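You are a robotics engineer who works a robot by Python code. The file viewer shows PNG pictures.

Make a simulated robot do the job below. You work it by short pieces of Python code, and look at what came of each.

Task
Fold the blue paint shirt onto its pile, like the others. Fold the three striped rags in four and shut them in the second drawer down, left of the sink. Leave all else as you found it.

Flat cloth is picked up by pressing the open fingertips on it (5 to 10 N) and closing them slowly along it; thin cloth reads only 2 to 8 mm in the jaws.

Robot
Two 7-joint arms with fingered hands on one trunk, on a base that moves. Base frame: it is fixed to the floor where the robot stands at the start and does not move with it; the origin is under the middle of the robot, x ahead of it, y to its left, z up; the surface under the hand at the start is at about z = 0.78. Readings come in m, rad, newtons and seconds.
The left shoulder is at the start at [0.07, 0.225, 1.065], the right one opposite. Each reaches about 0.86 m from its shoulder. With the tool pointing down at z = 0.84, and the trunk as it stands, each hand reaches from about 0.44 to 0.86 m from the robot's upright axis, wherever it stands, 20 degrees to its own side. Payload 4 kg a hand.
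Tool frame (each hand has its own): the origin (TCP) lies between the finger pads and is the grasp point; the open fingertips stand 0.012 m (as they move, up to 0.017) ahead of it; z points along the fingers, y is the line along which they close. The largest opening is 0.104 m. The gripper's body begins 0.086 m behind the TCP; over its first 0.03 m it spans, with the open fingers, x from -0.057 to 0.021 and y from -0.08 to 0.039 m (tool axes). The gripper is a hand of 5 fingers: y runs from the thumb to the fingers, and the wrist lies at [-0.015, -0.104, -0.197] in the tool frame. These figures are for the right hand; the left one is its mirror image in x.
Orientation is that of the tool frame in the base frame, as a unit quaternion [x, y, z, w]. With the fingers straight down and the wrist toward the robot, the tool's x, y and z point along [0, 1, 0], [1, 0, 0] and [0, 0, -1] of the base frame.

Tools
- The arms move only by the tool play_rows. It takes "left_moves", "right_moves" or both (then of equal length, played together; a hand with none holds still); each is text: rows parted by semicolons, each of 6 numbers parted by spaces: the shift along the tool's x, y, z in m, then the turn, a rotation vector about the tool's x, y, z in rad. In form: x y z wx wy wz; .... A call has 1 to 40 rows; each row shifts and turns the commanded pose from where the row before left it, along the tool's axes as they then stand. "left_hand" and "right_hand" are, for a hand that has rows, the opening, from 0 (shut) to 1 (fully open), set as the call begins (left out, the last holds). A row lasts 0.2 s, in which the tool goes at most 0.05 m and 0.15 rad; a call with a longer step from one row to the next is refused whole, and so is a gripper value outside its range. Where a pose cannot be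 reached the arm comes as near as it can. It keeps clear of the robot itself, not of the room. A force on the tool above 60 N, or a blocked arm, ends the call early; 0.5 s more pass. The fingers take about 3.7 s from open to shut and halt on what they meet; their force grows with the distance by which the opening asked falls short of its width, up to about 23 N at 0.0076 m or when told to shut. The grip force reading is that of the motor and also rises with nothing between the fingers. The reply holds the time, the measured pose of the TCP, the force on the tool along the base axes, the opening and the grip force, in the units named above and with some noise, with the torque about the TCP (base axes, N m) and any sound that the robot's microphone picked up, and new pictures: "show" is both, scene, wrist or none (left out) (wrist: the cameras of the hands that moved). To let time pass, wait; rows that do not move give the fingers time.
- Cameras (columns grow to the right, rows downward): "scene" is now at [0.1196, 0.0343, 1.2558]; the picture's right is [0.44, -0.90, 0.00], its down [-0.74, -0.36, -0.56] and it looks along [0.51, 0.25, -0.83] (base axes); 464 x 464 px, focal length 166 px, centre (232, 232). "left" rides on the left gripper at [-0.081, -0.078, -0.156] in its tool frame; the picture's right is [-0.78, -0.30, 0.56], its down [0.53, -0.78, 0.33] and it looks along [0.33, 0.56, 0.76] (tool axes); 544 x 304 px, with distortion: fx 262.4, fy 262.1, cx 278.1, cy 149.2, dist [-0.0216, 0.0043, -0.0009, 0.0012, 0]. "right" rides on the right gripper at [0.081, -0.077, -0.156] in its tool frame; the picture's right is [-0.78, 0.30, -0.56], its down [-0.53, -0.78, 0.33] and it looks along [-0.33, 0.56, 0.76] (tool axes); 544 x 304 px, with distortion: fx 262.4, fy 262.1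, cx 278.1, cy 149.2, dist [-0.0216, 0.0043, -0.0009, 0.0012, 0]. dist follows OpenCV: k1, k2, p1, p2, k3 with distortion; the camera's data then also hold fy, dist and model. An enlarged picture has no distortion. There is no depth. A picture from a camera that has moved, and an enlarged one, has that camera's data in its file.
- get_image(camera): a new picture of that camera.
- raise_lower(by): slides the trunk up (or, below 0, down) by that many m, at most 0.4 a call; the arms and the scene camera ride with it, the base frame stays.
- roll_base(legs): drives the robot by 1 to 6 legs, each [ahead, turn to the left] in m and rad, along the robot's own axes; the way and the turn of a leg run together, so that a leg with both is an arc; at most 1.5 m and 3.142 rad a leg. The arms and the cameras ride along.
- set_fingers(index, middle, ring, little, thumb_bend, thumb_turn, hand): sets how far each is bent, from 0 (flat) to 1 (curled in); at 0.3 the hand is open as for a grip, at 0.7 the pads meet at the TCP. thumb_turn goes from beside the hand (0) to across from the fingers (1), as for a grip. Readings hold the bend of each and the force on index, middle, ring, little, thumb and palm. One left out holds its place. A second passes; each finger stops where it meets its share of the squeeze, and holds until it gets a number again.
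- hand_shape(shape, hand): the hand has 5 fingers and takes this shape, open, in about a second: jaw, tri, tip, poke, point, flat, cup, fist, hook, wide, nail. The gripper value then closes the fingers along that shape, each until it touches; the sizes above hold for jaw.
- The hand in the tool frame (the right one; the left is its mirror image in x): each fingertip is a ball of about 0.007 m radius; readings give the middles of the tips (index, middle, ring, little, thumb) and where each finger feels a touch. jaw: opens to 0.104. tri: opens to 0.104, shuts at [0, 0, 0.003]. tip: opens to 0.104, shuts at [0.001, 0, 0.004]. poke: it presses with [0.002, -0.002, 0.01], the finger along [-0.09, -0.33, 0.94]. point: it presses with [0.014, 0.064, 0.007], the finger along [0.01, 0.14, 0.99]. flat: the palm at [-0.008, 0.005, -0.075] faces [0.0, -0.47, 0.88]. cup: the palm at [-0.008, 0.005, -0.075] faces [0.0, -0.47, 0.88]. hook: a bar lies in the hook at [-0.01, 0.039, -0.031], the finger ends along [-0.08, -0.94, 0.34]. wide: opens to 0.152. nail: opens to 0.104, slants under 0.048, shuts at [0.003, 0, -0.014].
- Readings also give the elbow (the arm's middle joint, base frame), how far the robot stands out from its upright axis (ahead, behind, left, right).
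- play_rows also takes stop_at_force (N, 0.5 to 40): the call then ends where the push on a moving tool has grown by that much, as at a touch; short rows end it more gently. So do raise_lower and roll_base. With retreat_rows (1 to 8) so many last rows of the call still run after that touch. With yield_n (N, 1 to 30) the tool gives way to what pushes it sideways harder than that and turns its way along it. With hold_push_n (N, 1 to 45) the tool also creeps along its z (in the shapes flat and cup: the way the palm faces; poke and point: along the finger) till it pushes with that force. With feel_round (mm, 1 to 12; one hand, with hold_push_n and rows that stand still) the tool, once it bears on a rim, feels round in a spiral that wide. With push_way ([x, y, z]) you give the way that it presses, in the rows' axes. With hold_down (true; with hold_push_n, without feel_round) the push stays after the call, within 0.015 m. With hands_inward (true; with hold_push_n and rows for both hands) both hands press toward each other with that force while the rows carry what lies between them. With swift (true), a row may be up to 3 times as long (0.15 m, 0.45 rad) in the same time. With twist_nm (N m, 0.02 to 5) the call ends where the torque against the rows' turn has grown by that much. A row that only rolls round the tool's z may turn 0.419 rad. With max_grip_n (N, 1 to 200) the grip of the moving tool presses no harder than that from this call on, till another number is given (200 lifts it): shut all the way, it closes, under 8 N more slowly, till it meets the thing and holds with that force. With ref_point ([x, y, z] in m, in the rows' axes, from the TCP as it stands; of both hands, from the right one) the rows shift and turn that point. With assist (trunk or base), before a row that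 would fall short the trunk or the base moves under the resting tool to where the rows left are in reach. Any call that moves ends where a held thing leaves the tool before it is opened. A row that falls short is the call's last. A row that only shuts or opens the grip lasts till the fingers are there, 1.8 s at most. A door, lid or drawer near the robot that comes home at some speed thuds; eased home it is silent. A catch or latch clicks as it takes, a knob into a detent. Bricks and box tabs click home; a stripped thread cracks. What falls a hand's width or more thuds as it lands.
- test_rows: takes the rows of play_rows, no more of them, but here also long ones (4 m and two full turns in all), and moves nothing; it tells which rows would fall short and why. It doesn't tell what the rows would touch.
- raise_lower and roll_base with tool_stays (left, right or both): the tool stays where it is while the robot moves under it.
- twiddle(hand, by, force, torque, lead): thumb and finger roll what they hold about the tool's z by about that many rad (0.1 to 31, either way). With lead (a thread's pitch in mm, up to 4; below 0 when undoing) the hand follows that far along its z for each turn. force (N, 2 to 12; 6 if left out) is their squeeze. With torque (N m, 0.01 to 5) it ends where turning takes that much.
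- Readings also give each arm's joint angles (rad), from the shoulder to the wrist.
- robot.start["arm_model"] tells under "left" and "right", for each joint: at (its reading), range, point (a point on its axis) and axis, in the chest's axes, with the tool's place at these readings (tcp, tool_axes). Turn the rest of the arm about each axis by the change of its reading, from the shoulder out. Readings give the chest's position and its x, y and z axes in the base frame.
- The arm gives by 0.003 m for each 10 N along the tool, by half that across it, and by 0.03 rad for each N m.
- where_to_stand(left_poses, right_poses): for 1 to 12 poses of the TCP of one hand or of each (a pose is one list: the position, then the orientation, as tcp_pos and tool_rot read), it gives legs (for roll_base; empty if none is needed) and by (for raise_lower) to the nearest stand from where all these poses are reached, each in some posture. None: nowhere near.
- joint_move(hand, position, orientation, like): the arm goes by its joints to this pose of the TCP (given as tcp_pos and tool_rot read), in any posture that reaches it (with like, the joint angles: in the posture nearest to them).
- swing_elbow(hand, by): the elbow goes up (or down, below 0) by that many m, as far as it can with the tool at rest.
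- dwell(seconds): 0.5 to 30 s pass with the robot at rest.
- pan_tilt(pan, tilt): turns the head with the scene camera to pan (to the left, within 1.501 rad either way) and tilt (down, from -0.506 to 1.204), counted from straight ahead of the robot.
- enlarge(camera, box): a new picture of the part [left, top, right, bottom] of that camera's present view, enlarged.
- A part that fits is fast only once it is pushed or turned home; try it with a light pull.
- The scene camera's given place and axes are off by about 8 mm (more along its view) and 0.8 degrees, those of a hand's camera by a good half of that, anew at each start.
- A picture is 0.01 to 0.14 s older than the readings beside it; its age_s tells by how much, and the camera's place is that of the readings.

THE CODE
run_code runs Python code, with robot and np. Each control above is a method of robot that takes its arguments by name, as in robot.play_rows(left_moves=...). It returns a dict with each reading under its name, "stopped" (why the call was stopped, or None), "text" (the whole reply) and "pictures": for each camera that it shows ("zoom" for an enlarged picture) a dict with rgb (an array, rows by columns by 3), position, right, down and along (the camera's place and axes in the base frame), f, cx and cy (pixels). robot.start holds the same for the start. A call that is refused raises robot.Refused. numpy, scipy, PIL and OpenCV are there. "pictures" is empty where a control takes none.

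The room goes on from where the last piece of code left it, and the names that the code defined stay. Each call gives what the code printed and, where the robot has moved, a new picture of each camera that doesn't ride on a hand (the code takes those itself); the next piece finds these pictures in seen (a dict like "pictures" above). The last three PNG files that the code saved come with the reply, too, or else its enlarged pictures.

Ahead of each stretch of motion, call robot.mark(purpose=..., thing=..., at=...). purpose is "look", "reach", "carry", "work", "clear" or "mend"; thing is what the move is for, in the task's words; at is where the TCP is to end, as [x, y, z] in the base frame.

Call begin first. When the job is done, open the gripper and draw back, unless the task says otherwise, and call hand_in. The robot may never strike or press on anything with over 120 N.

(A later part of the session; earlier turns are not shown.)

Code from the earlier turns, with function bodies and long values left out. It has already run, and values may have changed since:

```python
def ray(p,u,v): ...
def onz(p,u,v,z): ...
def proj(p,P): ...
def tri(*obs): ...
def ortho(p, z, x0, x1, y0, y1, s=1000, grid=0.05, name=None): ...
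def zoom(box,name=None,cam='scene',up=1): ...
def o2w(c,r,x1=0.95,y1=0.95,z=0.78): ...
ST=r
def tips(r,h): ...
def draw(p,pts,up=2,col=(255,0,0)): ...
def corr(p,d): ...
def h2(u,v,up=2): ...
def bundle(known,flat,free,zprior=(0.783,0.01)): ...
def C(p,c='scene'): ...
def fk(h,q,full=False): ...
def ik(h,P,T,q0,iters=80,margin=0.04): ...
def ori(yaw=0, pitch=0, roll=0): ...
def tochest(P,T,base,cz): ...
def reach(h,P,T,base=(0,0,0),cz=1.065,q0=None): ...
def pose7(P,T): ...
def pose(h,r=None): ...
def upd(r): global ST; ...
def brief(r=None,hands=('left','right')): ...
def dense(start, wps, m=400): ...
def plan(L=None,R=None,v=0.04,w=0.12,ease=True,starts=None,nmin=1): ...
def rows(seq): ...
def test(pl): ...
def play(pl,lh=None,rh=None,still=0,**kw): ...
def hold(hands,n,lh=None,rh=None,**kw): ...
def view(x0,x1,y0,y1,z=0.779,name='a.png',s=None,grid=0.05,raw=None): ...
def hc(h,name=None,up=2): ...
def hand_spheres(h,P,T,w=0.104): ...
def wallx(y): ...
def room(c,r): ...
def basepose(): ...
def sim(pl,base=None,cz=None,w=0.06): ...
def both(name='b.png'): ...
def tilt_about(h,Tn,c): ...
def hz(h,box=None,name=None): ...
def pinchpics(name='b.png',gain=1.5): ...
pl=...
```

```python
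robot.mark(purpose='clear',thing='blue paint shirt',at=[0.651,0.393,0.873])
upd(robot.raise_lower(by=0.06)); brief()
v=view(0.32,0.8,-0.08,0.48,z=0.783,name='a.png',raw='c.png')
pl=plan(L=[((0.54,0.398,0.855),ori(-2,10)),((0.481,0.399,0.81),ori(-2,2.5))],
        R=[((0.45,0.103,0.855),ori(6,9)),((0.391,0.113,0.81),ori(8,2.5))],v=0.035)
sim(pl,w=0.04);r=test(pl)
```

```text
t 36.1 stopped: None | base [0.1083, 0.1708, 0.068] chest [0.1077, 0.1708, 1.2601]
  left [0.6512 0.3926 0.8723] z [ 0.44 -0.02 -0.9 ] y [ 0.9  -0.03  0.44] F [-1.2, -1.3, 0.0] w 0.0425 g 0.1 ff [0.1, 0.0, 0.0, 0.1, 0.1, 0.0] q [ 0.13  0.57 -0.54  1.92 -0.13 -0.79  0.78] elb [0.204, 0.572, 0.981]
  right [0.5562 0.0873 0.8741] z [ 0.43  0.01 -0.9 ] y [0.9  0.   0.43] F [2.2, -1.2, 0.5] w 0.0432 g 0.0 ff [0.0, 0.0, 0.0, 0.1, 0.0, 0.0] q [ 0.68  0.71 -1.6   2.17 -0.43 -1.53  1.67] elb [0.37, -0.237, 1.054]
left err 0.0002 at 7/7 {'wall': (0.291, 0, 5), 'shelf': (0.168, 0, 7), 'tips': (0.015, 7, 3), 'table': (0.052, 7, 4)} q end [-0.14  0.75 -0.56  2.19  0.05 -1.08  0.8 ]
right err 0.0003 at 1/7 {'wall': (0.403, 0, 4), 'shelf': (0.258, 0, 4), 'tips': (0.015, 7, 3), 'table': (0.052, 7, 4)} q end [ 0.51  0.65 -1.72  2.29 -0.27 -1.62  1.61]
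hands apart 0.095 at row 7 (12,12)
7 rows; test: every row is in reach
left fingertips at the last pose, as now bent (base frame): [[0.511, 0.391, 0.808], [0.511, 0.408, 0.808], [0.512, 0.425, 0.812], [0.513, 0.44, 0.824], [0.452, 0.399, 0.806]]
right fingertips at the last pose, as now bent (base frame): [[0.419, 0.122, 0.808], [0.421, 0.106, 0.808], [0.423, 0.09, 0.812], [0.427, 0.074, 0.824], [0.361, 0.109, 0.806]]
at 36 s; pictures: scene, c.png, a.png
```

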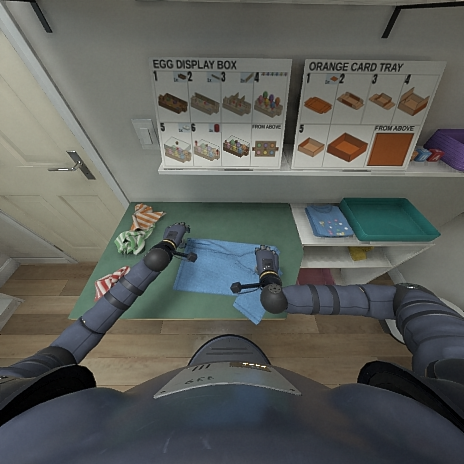

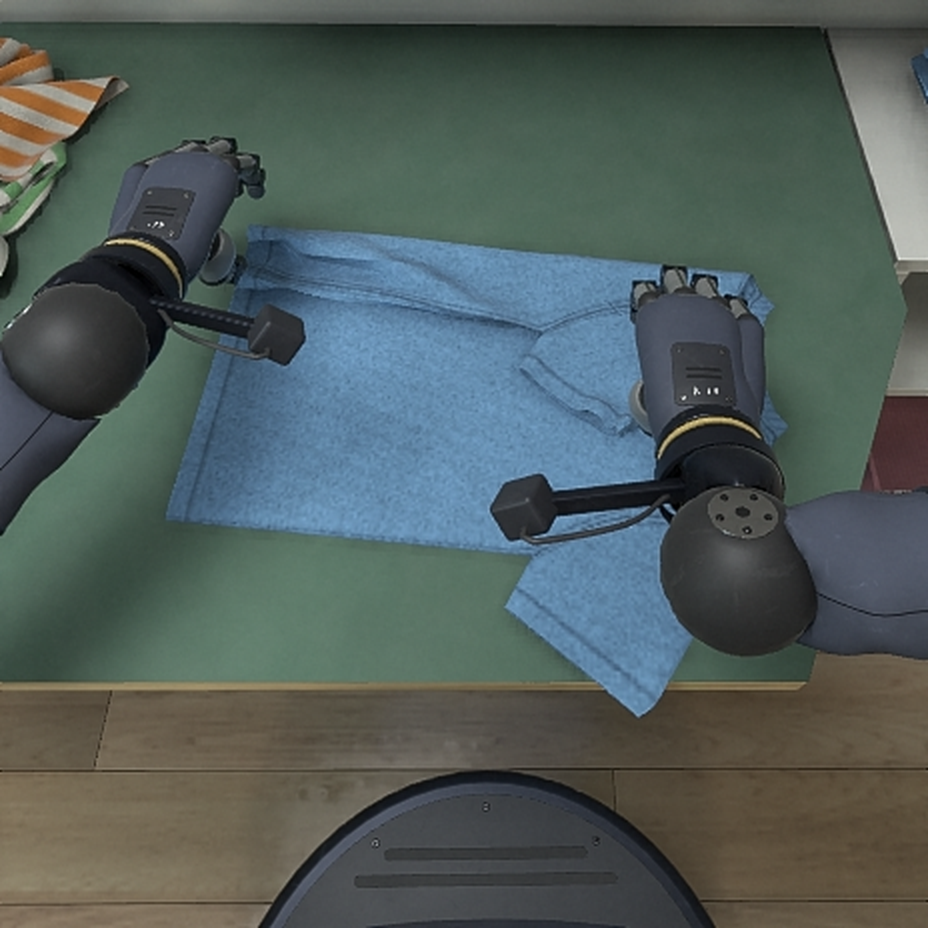

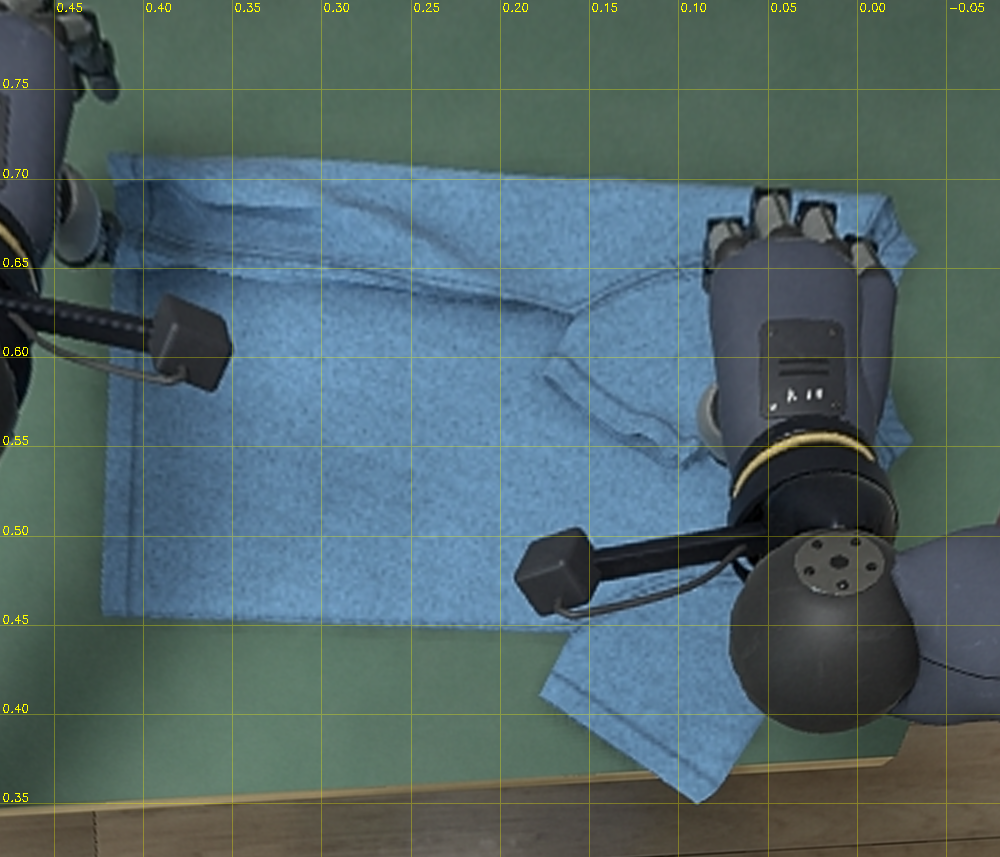

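```python
robot.mark(purpose='reach',thing='blue paint shirt',at=[0.480,0.399,0.793])
pl=plan(L=[((0.54,0.398,0.855),ori(-2,10)),((0.483,0.399,0.815),ori(-2,2.5)),((0.480,0.399,0.799),ori(-2,2))],
        R=[((0.45,0.103,0.855),ori(4,9)),((0.394,0.112,0.815),ori(4,2.5)),((0.392,0.113,0.799),ori(4,1.5))],v=0.035)
r=test(pl)
play(pl,lh=0.4,rh=0.4)
hold(['left','right'],6,hold_push_n=7); brief()
print(ST['left_wrist_torque'],ST['right_wrist_torque'])
print(tips(ST,'left'),tips(ST,'right'))
a,b=pinchpics()
```

```text
8 rows; test: every row is in reach
left fingertips at the last pose, as now bent (base frame): [[0.509, 0.391, 0.797], [0.51, 0.408, 0.797], [0.511, 0.425, 0.801], [0.512, 0.44, 0.813], [0.451, 0.399, 0.796]]
right fingertips at the last pose, as now bent (base frame): [[0.42, 0.12, 0.796], [0.422, 0.103, 0.796], [0.422, 0.087, 0.801], [0.425, 0.072, 0.813], [0.362, 0.111, 0.796]]
t 39.8 stopped: None | base [0.1083, 0.1708, 0.068] chest [0.107, 0.1707, 1.2597]
  left [0.4806 0.3984 0.7935] z [ 0.04 -0.   -1.  ] y [ 1.   -0.03  0.04] F [-1.9, -0.2, 6.6] w 0.0413 g 0.1 ff [0.0, 0.0, 0.0, 0.0, 3.6, 0.0] q [-0.15  0.74 -0.57  2.14  0.03 -1.05  0.81] elb [0.128, 0.611, 1.008]
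  right [0.3922 0.1128 0.7932] z [ 0.03 -0.   -1.  ] y [1.   0.06 0.03] F [0.5, -0.4, 1.9] w 0.042 g 0.0 ff [0.0, 0.0, 0.1, 0.0, 0.0, 0.0] q [ 0.48  0.62 -1.7   2.22 -0.27 -1.64  1.66] elb [0.33, -0.215, 1.009]
  >> ["left joints allow a turn about the tool's z of: [4.712, -1.745]", "right joints allow a turn about the tool's z of: [1.222, -1.745]"]
[0.17, 0.1, 0.09] [-0.05, 0.01, -0.06]
[[0.5082 0.3922 0.7902]
 [0.5084 0.4087 0.7902]
 [0.5104 0.4254 0.7947]
 [0.511  0.4402 0.8072]
 [0.4516 0.3996 0.7898]] [[0.42   0.12   0.79  ]
 [0.4206 0.1032 0.7903]
 [0.4227 0.0874 0.7942]
 [0.4256 0.0724 0.8061]
 [0.3636 0.1118 0.7896]]
at 40 s; pictures: scene, b.png
```

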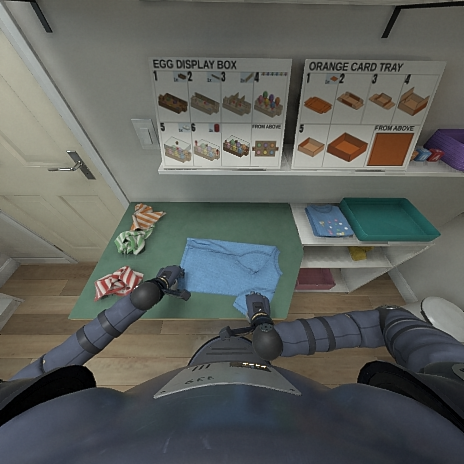

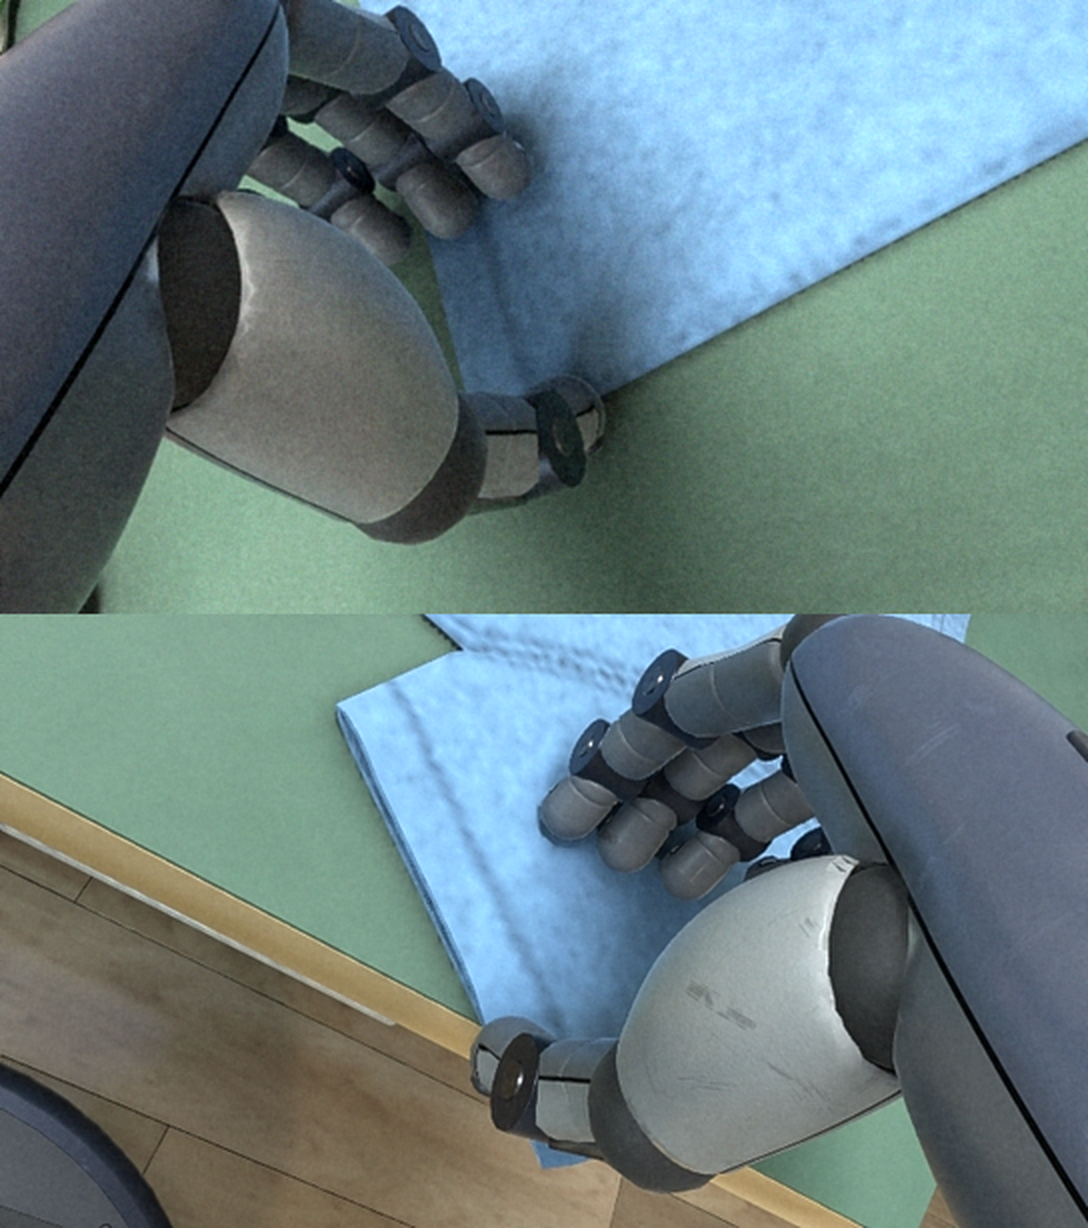

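```python
robot.mark(purpose='work',thing='blue paint shirt',at=[0.498,0.398,0.793])
hold(['left','right'],3,hold_push_n=7); brief()
print(ST['left_wrist_torque'],ST['right_wrist_torque'])
if ST['right_force'][2]>4.5:
    PL,TL_=pose('left');PR,TR_=pose('right')
    pl=plan(L=[(PL+[0.018,-0.0006,-0.0003],TL_)],R=[(PR+[0.018,0.001,-0.0003],TR_)],v=0.003,ease=False)
    play(pl,lh=0,rh=0,still=3,hold_push_n=7); brief()
    print(ST['left_fingertips'],ST['right_fingertips'])
a,b=pinchpics()
v=view(0.32,0.8,-0.08,0.48,z=0.783,name='a.png')
```

```text
t 40.9 stopped: None | base [0.1083, 0.1708, 0.068] chest [0.1068, 0.1707, 1.2597]
  left [0.4805 0.3983 0.7934] z [ 0.04 -0.   -1.  ] y [ 1.   -0.03  0.04] F [-1.9, -0.2, 6.8] w 0.0415 g 0.0 ff [0.0, 0.0, 0.0, 0.1, 3.9, 0.1] q [-0.14  0.74 -0.57  2.14  0.03 -1.05  0.81] elb [0.128, 0.611, 1.008]
  right [0.3924 0.1133 0.7926] z [ 0.03  0.   -1.  ] y [1.   0.06 0.03] F [-0.3, -0.8, 5.1] w 0.042 g 0.1 ff [0.1, 0.0, 0.1, 0.0, 0.0, 0.0] q [ 0.47  0.61 -1.7   2.22 -0.27 -1.63  1.66] elb [0.329, -0.215, 1.0081]
  >> ["left joints allow a turn about the tool's z of: [4.712, -1.745]", "right joints allow a turn about the tool's z of: [1.222, -1.745]"]
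[0.16, 0.12, 0.09] [0.05, -0.28, -0.06]
t 43.4 stopped: None | base [0.1083, 0.1708, 0.068] chest [0.1067, 0.1706, 1.2596]
  left [0.4983 0.3969 0.7942] z [ 0.04 -0.   -1.  ] y [ 1.   -0.03  0.04] F [-3.3, -1.1, 5.5] w 0.0 g 23.2 ff [0.0, 0.1, 0.1, 0.0, 0.0, 0.0] q [-0.09  0.71 -0.58  2.1   0.06 -1.05  0.78] elb [0.142, 0.606, 1.002]
  right [0.4095 0.114  0.7924] z [ 0.03 -0.   -1.  ] y [1.   0.06 0.03] F [-1.9, 0.6, 4.6] w 0.0 g 23.1 ff [0.0, 0.1, 0.1, 0.1, 0.0, 0.0] q [ 0.5   0.62 -1.66  2.2  -0.23 -1.6   1.64] elb [0.335, -0.215, 1.012]
  >> ["left joints allow a turn about the tool's z of: [4.538, -1.745]", "right joints allow a turn about the tool's z of: [1.222, -1.745]"]
[[-0.0072, 0.0017, 0.0031], [0.0088, 0.0007, 0.0027], [0.0285, 0.0006, -0.0001], [0.043, 0.0011, -0.0122], [0.0007, -0.0108, 0.0035]] [[0.0059, -0.0011, 0.0028], [-0.0103, -0.002, 0.002], [-0.0272, 0.0001, 0.0006], [-0.0432, 0.0012, -0.0118], [0.0001, -0.0134, 0.0007]]
at 44 s; pictures: scene, b.png, a.png
```

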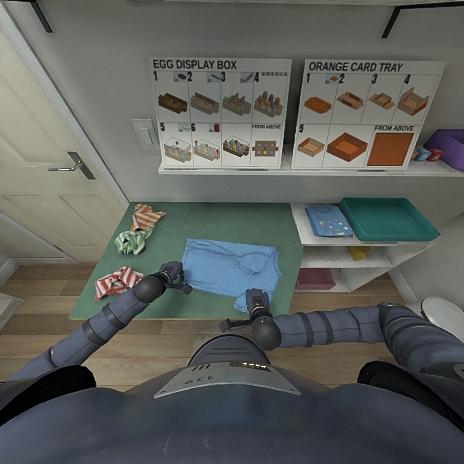

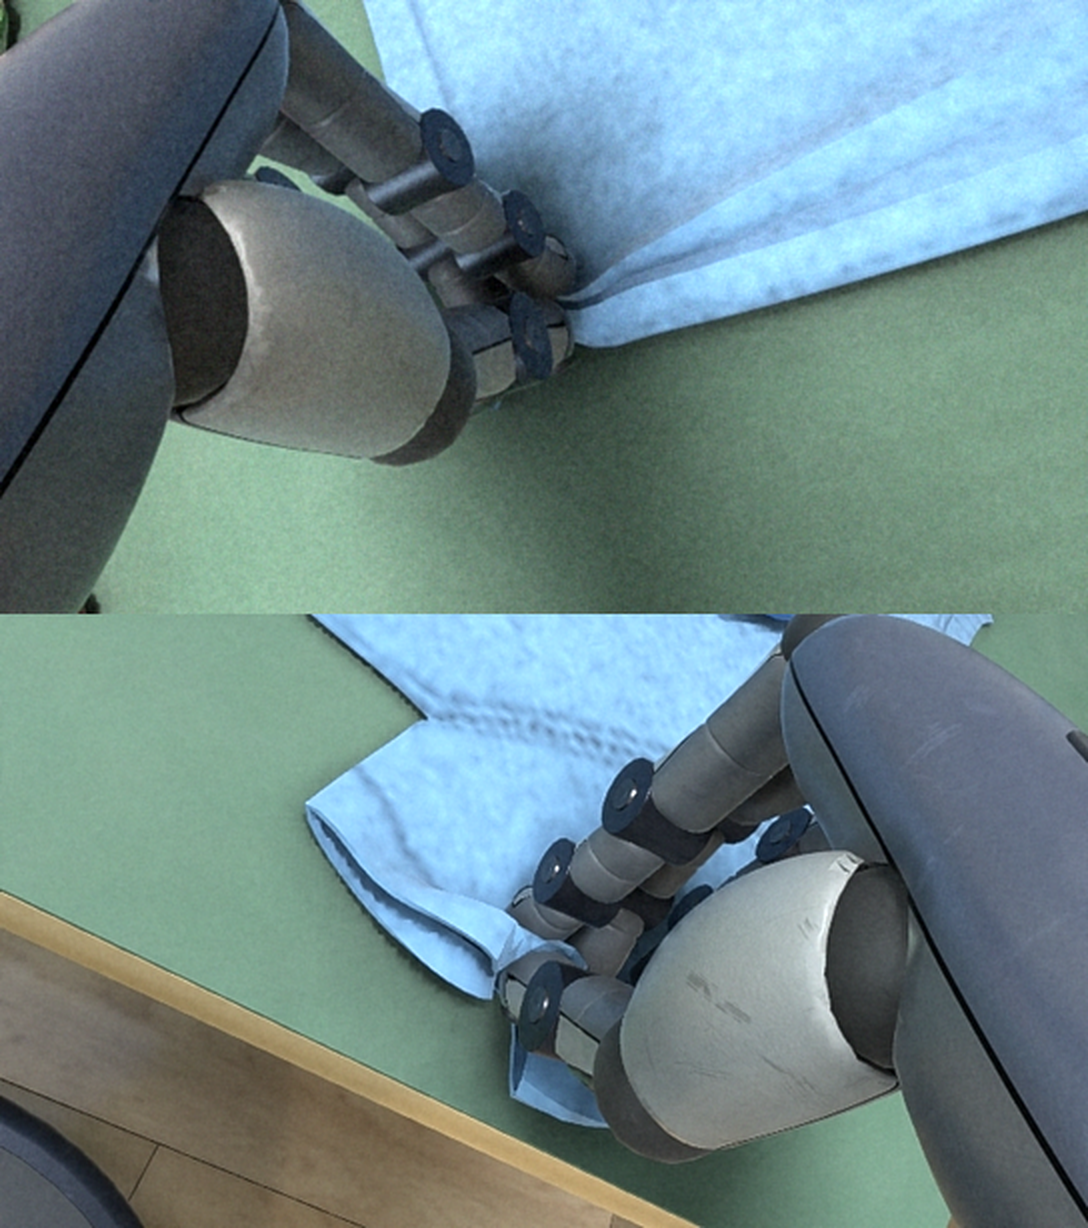

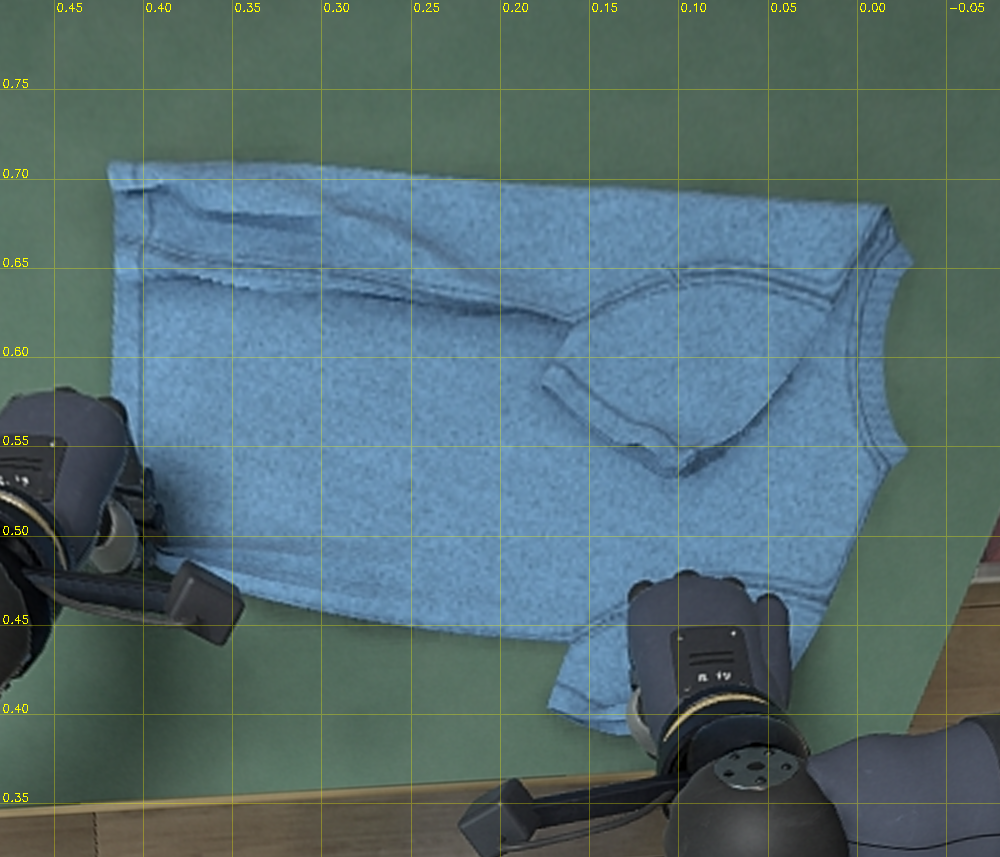

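```python
robot.mark(purpose='work',thing='blue paint shirt',at=[0.585,0.395,0.812])
pl=plan(L=[((0.502,0.397,0.808),ori(-2,1)),((0.515,0.397,0.826),ori(-2,-3)),((0.535,0.396,0.834),ori(-2,-9)),((0.555,0.396,0.831),ori(-2,-15)),((0.574,0.395,0.822),ori(-2,-21)),((0.586,0.395,0.812),ori(-2,-25))],
        R=[((0.413,0.114,0.815),ori(3,1)),((0.437,0.113,0.858),ori(2,-3)),((0.485,0.111,0.890),ori(0,-9)),((0.545,0.109,0.893),ori(-1,-15)),((0.603,0.107,0.862),ori(-2,-21)),((0.635,0.106,0.82),ori(-2,-25))],v=0.022)
sim(pl,w=0.0);r=test(pl)
if 'every row' in r['text']:
    play(pl); brief()
    a,b=pinchpics()
    v=view(0.32,0.8,-0.08,0.48,z=0.783,name='a.png')
```

```text
left err 0.0002 at 16/16 {'wall': (0.309, 16, 7), 'shelf': (0.146, 16, 11), 'tips': (-0.0, 0, 3), 'table': (0.035, 16, 4)} q end [ 0.48  0.49 -0.64  1.62  0.57 -1.54  0.48]
right err 0.0001 at 14/16 {'wall': (0.278, 16, 6), 'shelf': (0.115, 16, 11), 'tips': (-0.002, 0, 3), 'table': (0.033, 0, 4)} q end [ 0.86  0.44 -1.18  1.46  0.76 -1.43  1.03]
hands apart 0.060 at row 13 (12,12)
16 rows; test: every row is in reach
left fingertips at the last pose, as now bent (base frame): [[0.585, 0.389, 0.805], [0.586, 0.405, 0.806], [0.587, 0.424, 0.809], [0.594, 0.439, 0.819], [0.575, 0.396, 0.81]]
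right fingertips at the last pose, as now bent (base frame): [[0.635, 0.112, 0.816], [0.631, 0.094, 0.819], [0.635, 0.079, 0.819], [0.641, 0.063, 0.829], [0.623, 0.107, 0.823]]
t 47.5 stopped: None | base [0.1083, 0.1708, 0.068] chest [0.1075, 0.1709, 1.2602]
  left [0.5865 0.3961 0.8091] z [-0.42  0.01 -0.91] y [ 0.91 -0.03 -0.42] F [-1.9, -0.6, 2.4] w 0.0 g 23.6 ff [0.0, 0.0, 0.0, 0.0, 0.1, 0.0] q [ 0.47  0.49 -0.64  1.61  0.56 -1.53  0.48] elb [0.301, 0.554, 1.002]
  right [0.6359 0.1063 0.8187] z [-0.42  0.02 -0.91] y [ 0.91 -0.03 -0.42] F [-3.1, 0.3, 1.7] w 0.0 g 23.1 ff [0.1, 0.0, 0.0, 0.0, 0.0, 0.0] q [ 0.85  0.43 -1.17  1.46  0.75 -1.43  1.01] elb [0.435, -0.154, 1.062]
  >> ["left joints allow a turn about the tool's z of: [1.92, -1.047]", "right joints allow a turn about the tool's z of: [1.571, -1.92]"]
at 48 s; pictures: scene, b.png, a.png
```

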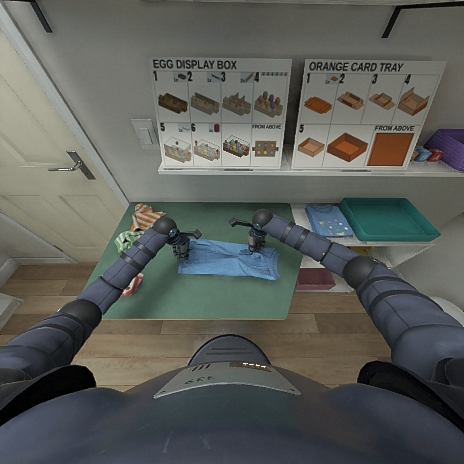

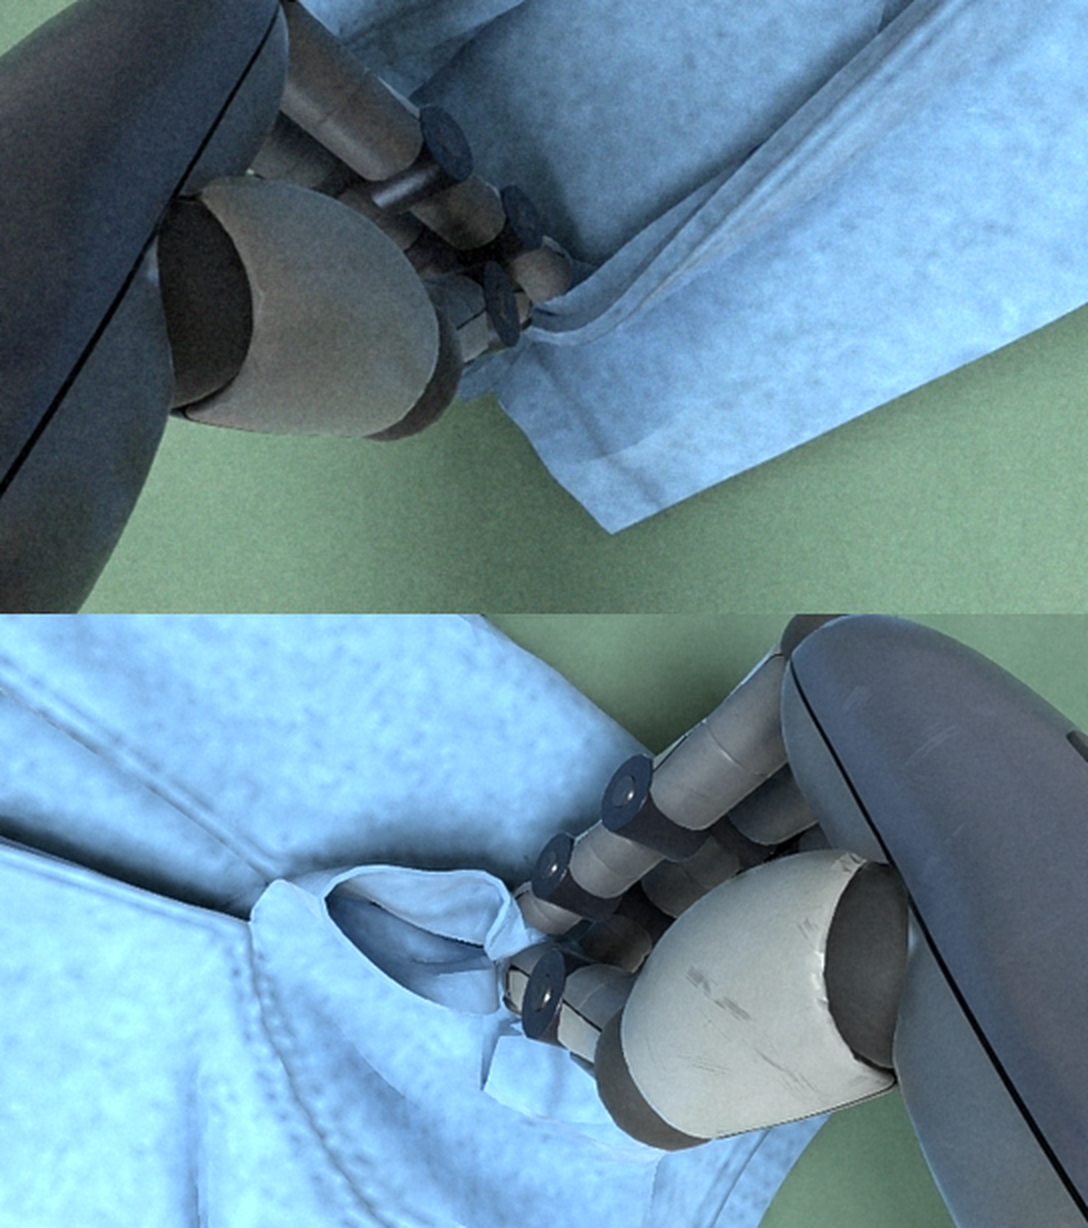

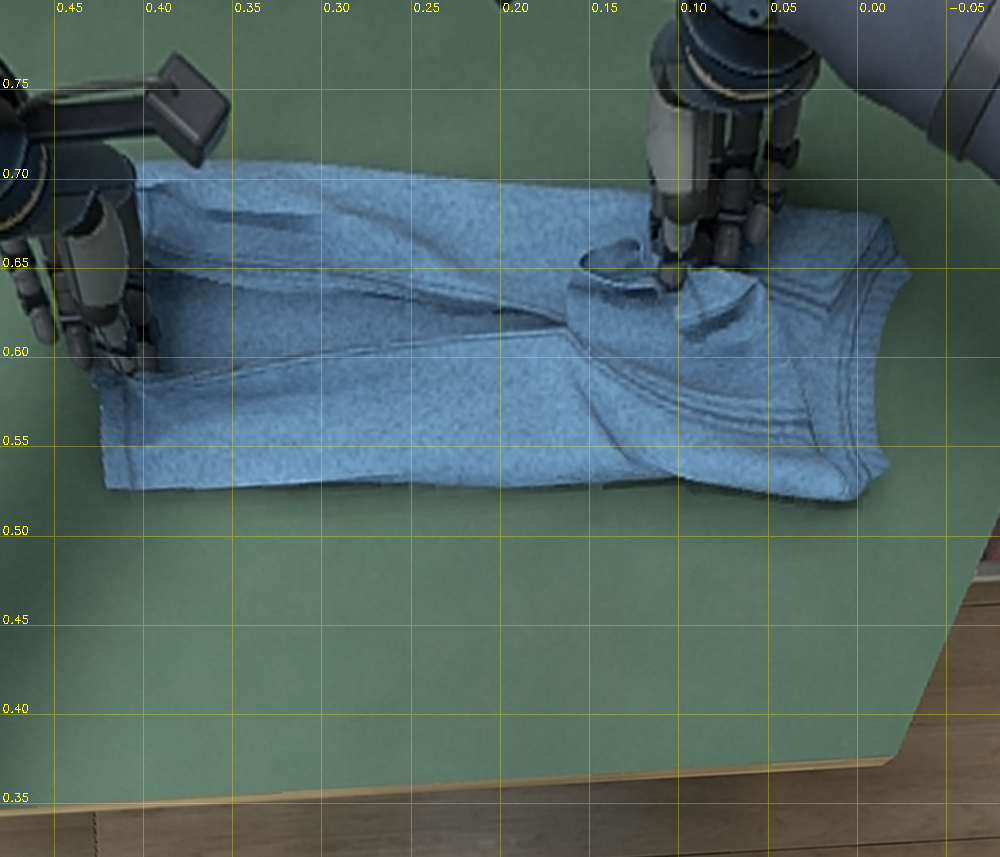

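```python
pl=plan(L=[((0.591,0.396,0.810),ori(-2,-25))],R=[((0.625,0.104,0.815),ori(-2,-25))],v=0.005,ease=False)
play(pl)
robot.mark(purpose='clear',thing='blue paint shirt',at=[0.613,0.395,0.815])
pl=plan(L=[((0.613,0.395,0.815),ori(-2,-21))],R=[((0.647,0.103,0.823),ori(-2,-21))],v=0.005,ease=False)
play(pl,lh=0.42,rh=0.42,still=1); brief()
a,b=pinchpics()
v=view(0.42,0.8,-0.08,0.48,z=0.785,name='a.png',raw='c.png')
```

```text
t 50.5 stopped: None | base [0.1083, 0.1708, 0.068] chest [0.1075, 0.1708, 1.2599]
  left [0.613  0.3947 0.8146] z [-0.36  0.02 -0.93] y [ 0.93 -0.03 -0.36] F [-2.1, -1.3, 0.9] w 0.0427 g 0.1 ff [0.0, 0.0, 0.0, 0.1, 0.0, 0.1] q [ 0.5   0.47 -0.64  1.57  0.53 -1.48  0.46] elb [0.311, 0.548, 1.005]
  right [0.6469 0.103  0.8234] z [-0.37  0.01 -0.93] y [ 0.93 -0.04 -0.37] F [-1.0, -0.4, 2.5] w 0.043 g 0.0 ff [0.0, 0.0, 0.0, 0.0, 0.0, 0.0] q [ 0.86  0.45 -1.19  1.48  0.71 -1.4   1.04] elb [0.436, -0.16, 1.066]
  >> ["left joints allow a turn about the tool's z of: [1.92, -1.571]", "right joints allow a turn about the tool's z of: [1.571, -1.92]"]
at 50 s; pictures: scene, b.png, c.png, a.png
```

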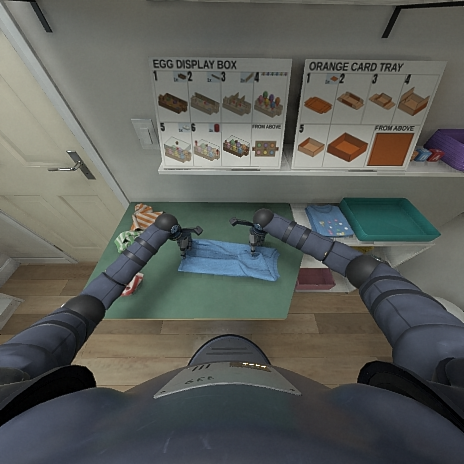

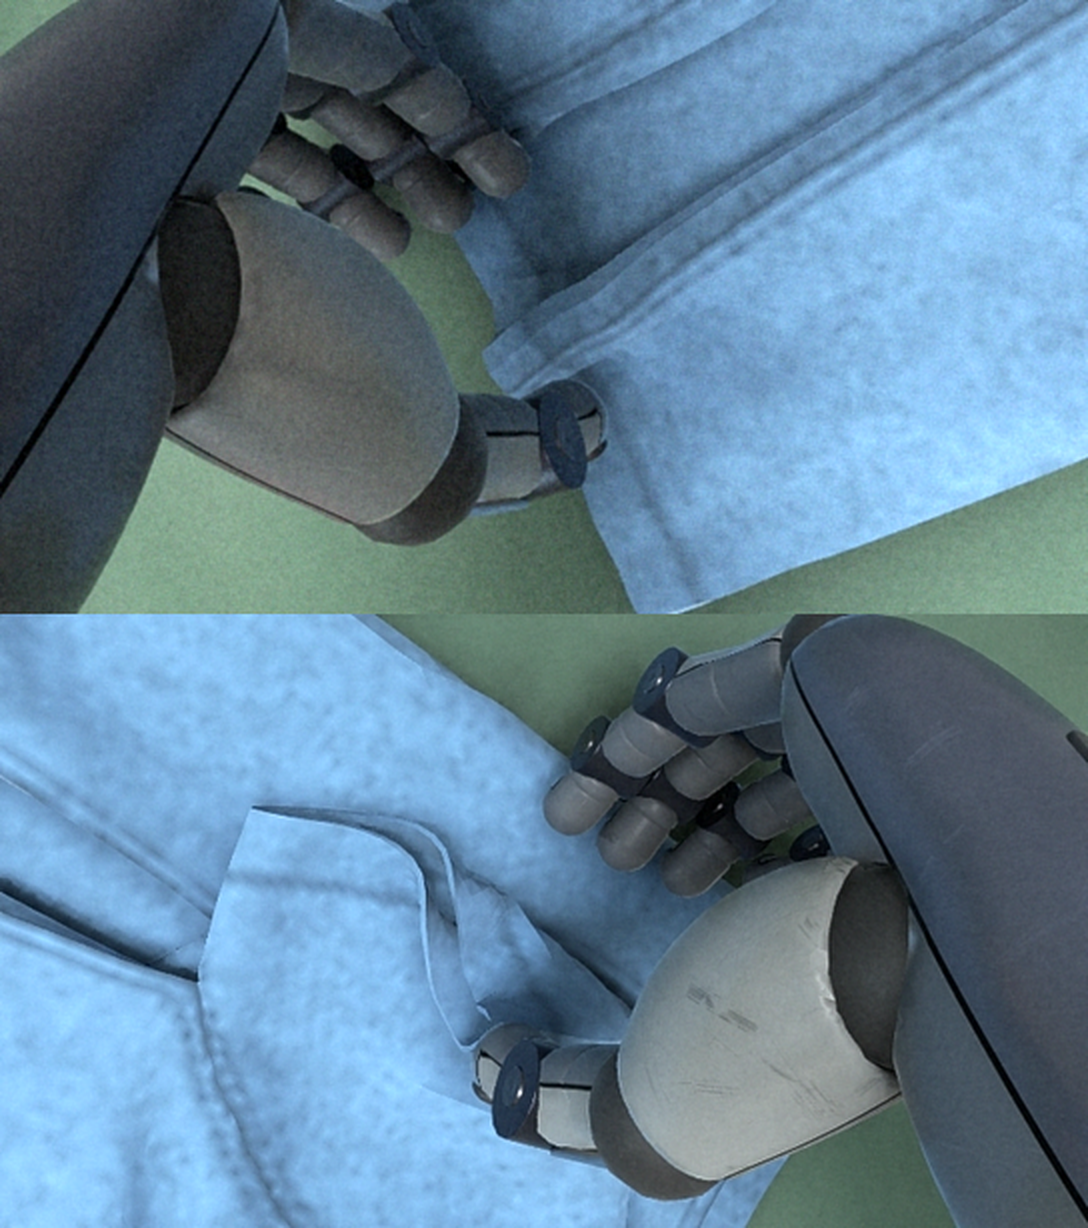

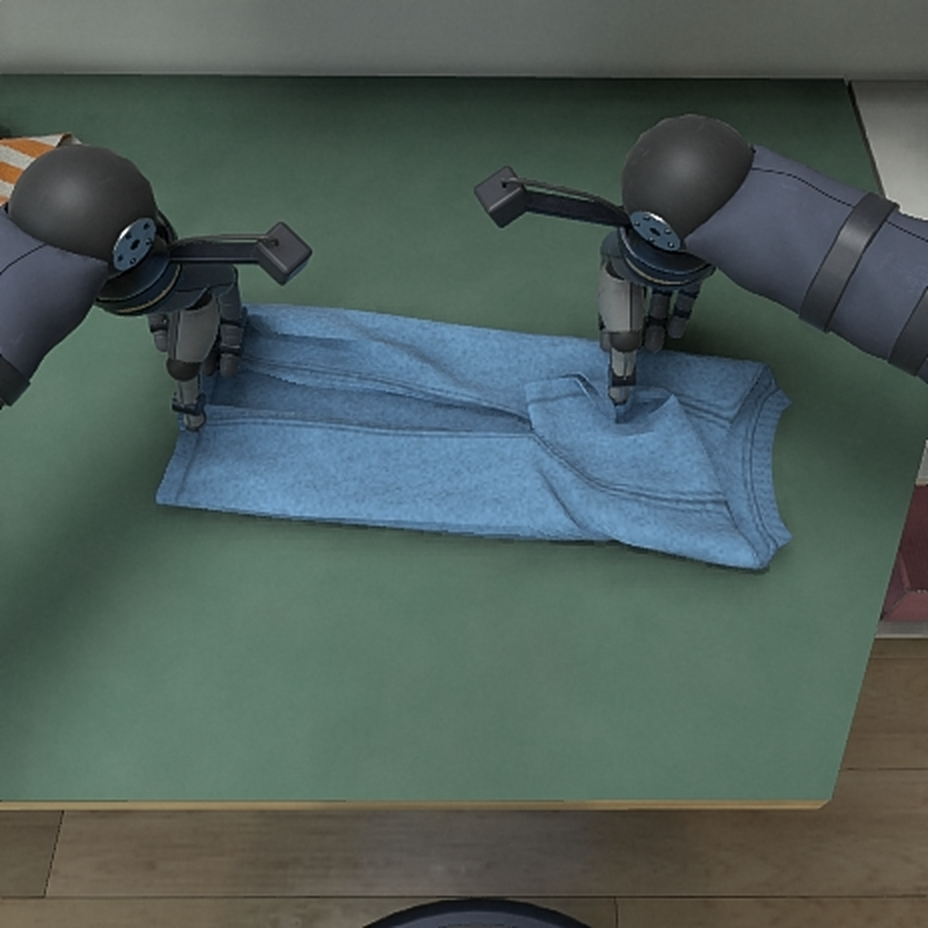

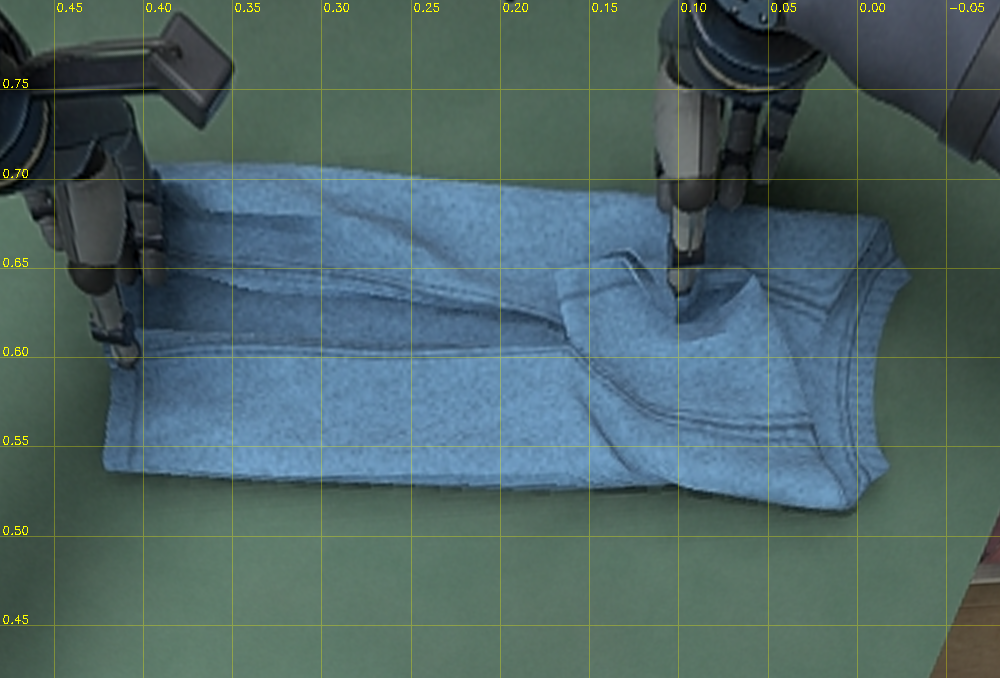

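```python
appr=plan(L=[((0.625,0.41,0.85),ori(-25,-10)),((0.668,0.41,0.845),ori(-75,2)),((0.675,0.396,0.803),ori(-92,4))],
          R=[((0.63,0.13,0.87),ori(15,-12)),((0.57,0.33,0.86),ori(68,-5)),((0.562,0.399,0.803),ori(88,-4))],v=0.04,w=0.14)
s0={'left':(np.array((0.674,0.378,0.797)),ori(-92,4)),'right':(np.array((0.561,0.381,0.797)),ori(88,-4))}
foldC=plan(L=[((0.672,0.35,0.85),ori(-92,0)),((0.667,0.27,0.905),ori(-92,-4)),((0.661,0.17,0.915),ori(-92,-8)),((0.654,0.07,0.875),ori(-92,-12)),((0.650,0.018,0.825),ori(-92,-15))],
           R=[((0.559,0.355,0.85),ori(88,0)),((0.554,0.277,0.905),ori(88,6)),((0.548,0.18,0.915),ori(88,12)),((0.541,0.082,0.875),ori(88,18)),((0.538,0.031,0.825),ori(88,22))],v=0.03,starts=s0)
full={h:appr[h]+foldC[h] for h in appr}
for base,cz in [(basepose(),1.26),(basepose(),1.19),((0.17,0.175,0.066),1.26),((0.17,0.175,0.066),1.2),((0.2,0.177,0.066),1.26)]:
    print(base,cz);sim(full,base,cz,w=0.03)
r=test(full)
```

```text
(0.1075, 0.1708, np.float64(0.06604930531110996)) 1.26
left err 0.0099 at 32/32 {'wall': (0.22, 14, 11), 'shelf': (0.025, 19, 11), 'tips': (0.001, 15, 3), 'table': (0.037, 0, 4)} q end [ 1.14 -0.36 -1.57  0.49  1.55 -1.02 -0.89]
right err 0.0003 at 1/32 {'wall': (0.27, 0, 6), 'shelf': (0.116, 0, 11), 'tips': (0.002, 15, 0), 'table': (0.034, 15, 4)} q end [ 0.49  0.97 -1.03  1.63  2.14 -0.79 -1.55]
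hands apart 0.019 at row 12 (6,7)
(0.1075, 0.1708, np.float64(0.06604930531110996)) 1.19
left err 0.0003 at 32/32 {'wall': (0.22, 14, 11), 'shelf': (0.025, 19, 11), 'tips': (0.001, 15, 3), 'table': (0.037, 0, 4)} q end [ 1.11 -0.36 -1.11  0.62  1.11 -1.28 -0.83]
right err 0.0003 at 29/32 {'wall': (0.27, 0, 6), 'shelf': (0.116, 0, 11), 'tips': (0.002, 15, 0), 'table': (0.034, 15, 4)} q end [ 0.49  1.05 -0.9   1.81  2.06 -0.84 -1.34]
hands apart 0.019 at row 12 (6,7)
(0.17, 0.175, 0.066) 1.26
left err 0.0003 at 31/32 {'wall': (0.22, 14, 11), 'shelf': (0.025, 19, 11), 'tips': (0.001, 15, 3), 'table': (0.037, 0, 4)} q end [ 0.89 -0.27 -1.17  0.88  0.95 -1.23 -0.69]
right err 0.0002 at 28/32 {'wall': (0.27, 0, 6), 'shelf': (0.116, 0, 11), 'tips': (0.002, 15, 0), 'table': (0.034, 15, 4)} q end [ 0.5   1.13 -1.22  1.83  2.26 -0.61 -1.66]
hands apart 0.019 at row 12 (6,7)
(0.17, 0.175, 0.066) 1.2
left err 0.0001 at 31/32 {'wall': (0.22, 14, 11), 'shelf': (0.025, 19, 11), 'tips': (0.001, 15, 3), 'table': (0.037, 0, 4)} q end [ 0.94 -0.25 -1.13  1.03  0.96 -1.37 -0.6 ]
right err 0.0003 at 13/32 {'wall': (0.27, 0, 6), 'shelf': (0.116, 0, 11), 'tips': (0.002, 15, 0), 'table': (0.034, 15, 4)} q end [ 0.49  1.22 -1.1   1.98  2.17 -0.64 -1.46]
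hands apart 0.019 at row 12 (6,7)
(0.2, 0.177, 0.066) 1.26
left err 0.0002 at 7/32 {'wall': (0.22, 14, 11), 'shelf': (0.025, 19, 11), 'tips': (0.001, 15, 3), 'table': (0.037, 0, 4)} q end [ 0.84 -0.22 -1.21  1.04  0.91 -1.26 -0.58]
right err 0.0003 at 16/32 {'wall': (0.27, 0, 6), 'shelf': (0.116, 0, 11), 'tips': (0.002, 15, 0), 'table': (0.034, 15, 4)} q end [ 0.52  1.19 -1.33  1.91  2.33 -0.52 -1.74]
hands apart 0.019 at row 12 (6,7)
32 rows; test: left hand would fall short: row 31, 32 (row 31: the arm would meet the robot's body; short by 0.012 m and 0.0 rad; the last pose is in reach with the trunk moved by -0.25 m; with assist the robot looks for a place from which the rows are in reach)
left fingertips at the last pose, as now bent (base frame): [[0.642, -0.009, 0.814], [0.659, -0.01, 0.814], [0.676, -0.013, 0.818], [0.689, -0.018, 0.829], [0.65, 0.047, 0.83]]
right fingertips at the last pose, as now bent (base frame): [[0.533, 0.059, 0.831], [0.55, 0.058, 0.831], [0.566, 0.056, 0.835], [0.581, 0.053, 0.847], [0.538, 0.003, 0.81]]
at 50 s; pictures: scene
```

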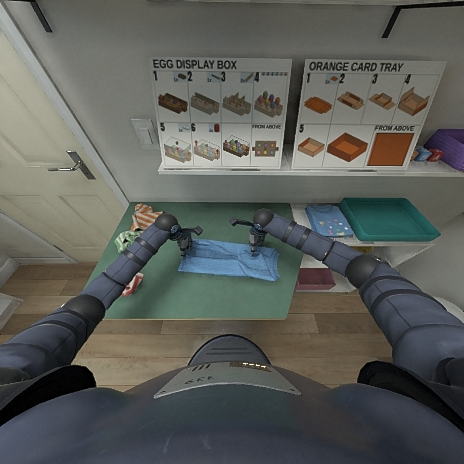

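```python
robot.mark(purpose='reach',thing='blue paint shirt',at=[0.675,0.396,0.803])
pl=plan(L=[((0.613,0.40,0.845),ori(-22,-14)),((0.605,0.405,0.85),ori(-92,4))],
        R=[((0.63,0.12,0.865),ori(12,-14)),((0.492,0.375,0.85),ori(88,-4))],v=0.04,w=0.14)
sim(pl,w=0.04);r=test(pl)
if 'every row' in r['text']:
    play(pl,lh=0.4,rh=0.4)
    upd(robot.roll_base(legs=[[0.07,0]])); brief()
    a,b=both()
    v=view(0.42,0.8,-0.08,0.48,z=0.785,name='a.png')
```

```text
left err 0.0001 at 7/14 {'wall': (0.286, 2, 7), 'shelf': (0.097, 14, 11), 'tips': (0.012, 0, 0), 'table': (0.036, 0, 4)} q end [ 0.62  0.63 -0.64  1.34  1.52 -1.43 -1.37]
right err 0.0003 at 1/14 {'wall': (0.27, 0, 6), 'shelf': (0.116, 0, 11), 'tips': (0.021, 0, 0), 'table': (0.045, 0, 4)} q end [ 0.95  0.04 -1.49  1.48  0.98 -0.98 -0.06]
hands apart 0.012 at row 12 (6,7)
14 rows; test: every row is in reach
left fingertips at the last pose, as now bent (base frame): [[0.598, 0.376, 0.848], [0.615, 0.375, 0.848], [0.632, 0.374, 0.852], [0.646, 0.372, 0.864], [0.607, 0.434, 0.845]]
right fingertips at the last pose, as now bent (base frame): [[0.487, 0.403, 0.842], [0.504, 0.402, 0.842], [0.52, 0.402, 0.846], [0.535, 0.404, 0.858], [0.491, 0.344, 0.847]]
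t 55.4 stopped: None | base [0.1767, 0.1743, 0.069] chest [0.1765, 0.1757, 1.2587]
  left [0.6749 0.4098 0.8499] z [-0.   -0.07 -1.  ] y [-0.04 -1.    0.07] F [-0.2, 0.0, 0.6] w 0.042 g 0.0 ff [0.0, 0.1, 0.0, 0.0, 0.0, 0.1] q [ 0.61  0.62 -0.63  1.35  1.51 -1.44 -1.36] elb [0.391, 0.598, 1.044]
  right [0.5614 0.3793 0.8478] z [ 0.   -0.07 -1.  ] y [ 0.04  1.   -0.07] F [2.2, -0.3, 1.8] w 0.042 g 0.1 ff [0.0, 0.0, 0.0, 0.0, 0.0, 0.1] q [ 0.95  0.04 -1.49  1.48  0.97 -0.98 -0.06] elb [0.53, -0.019, 1.067]
at 55 s; pictures: scene, b.png, a.png
```

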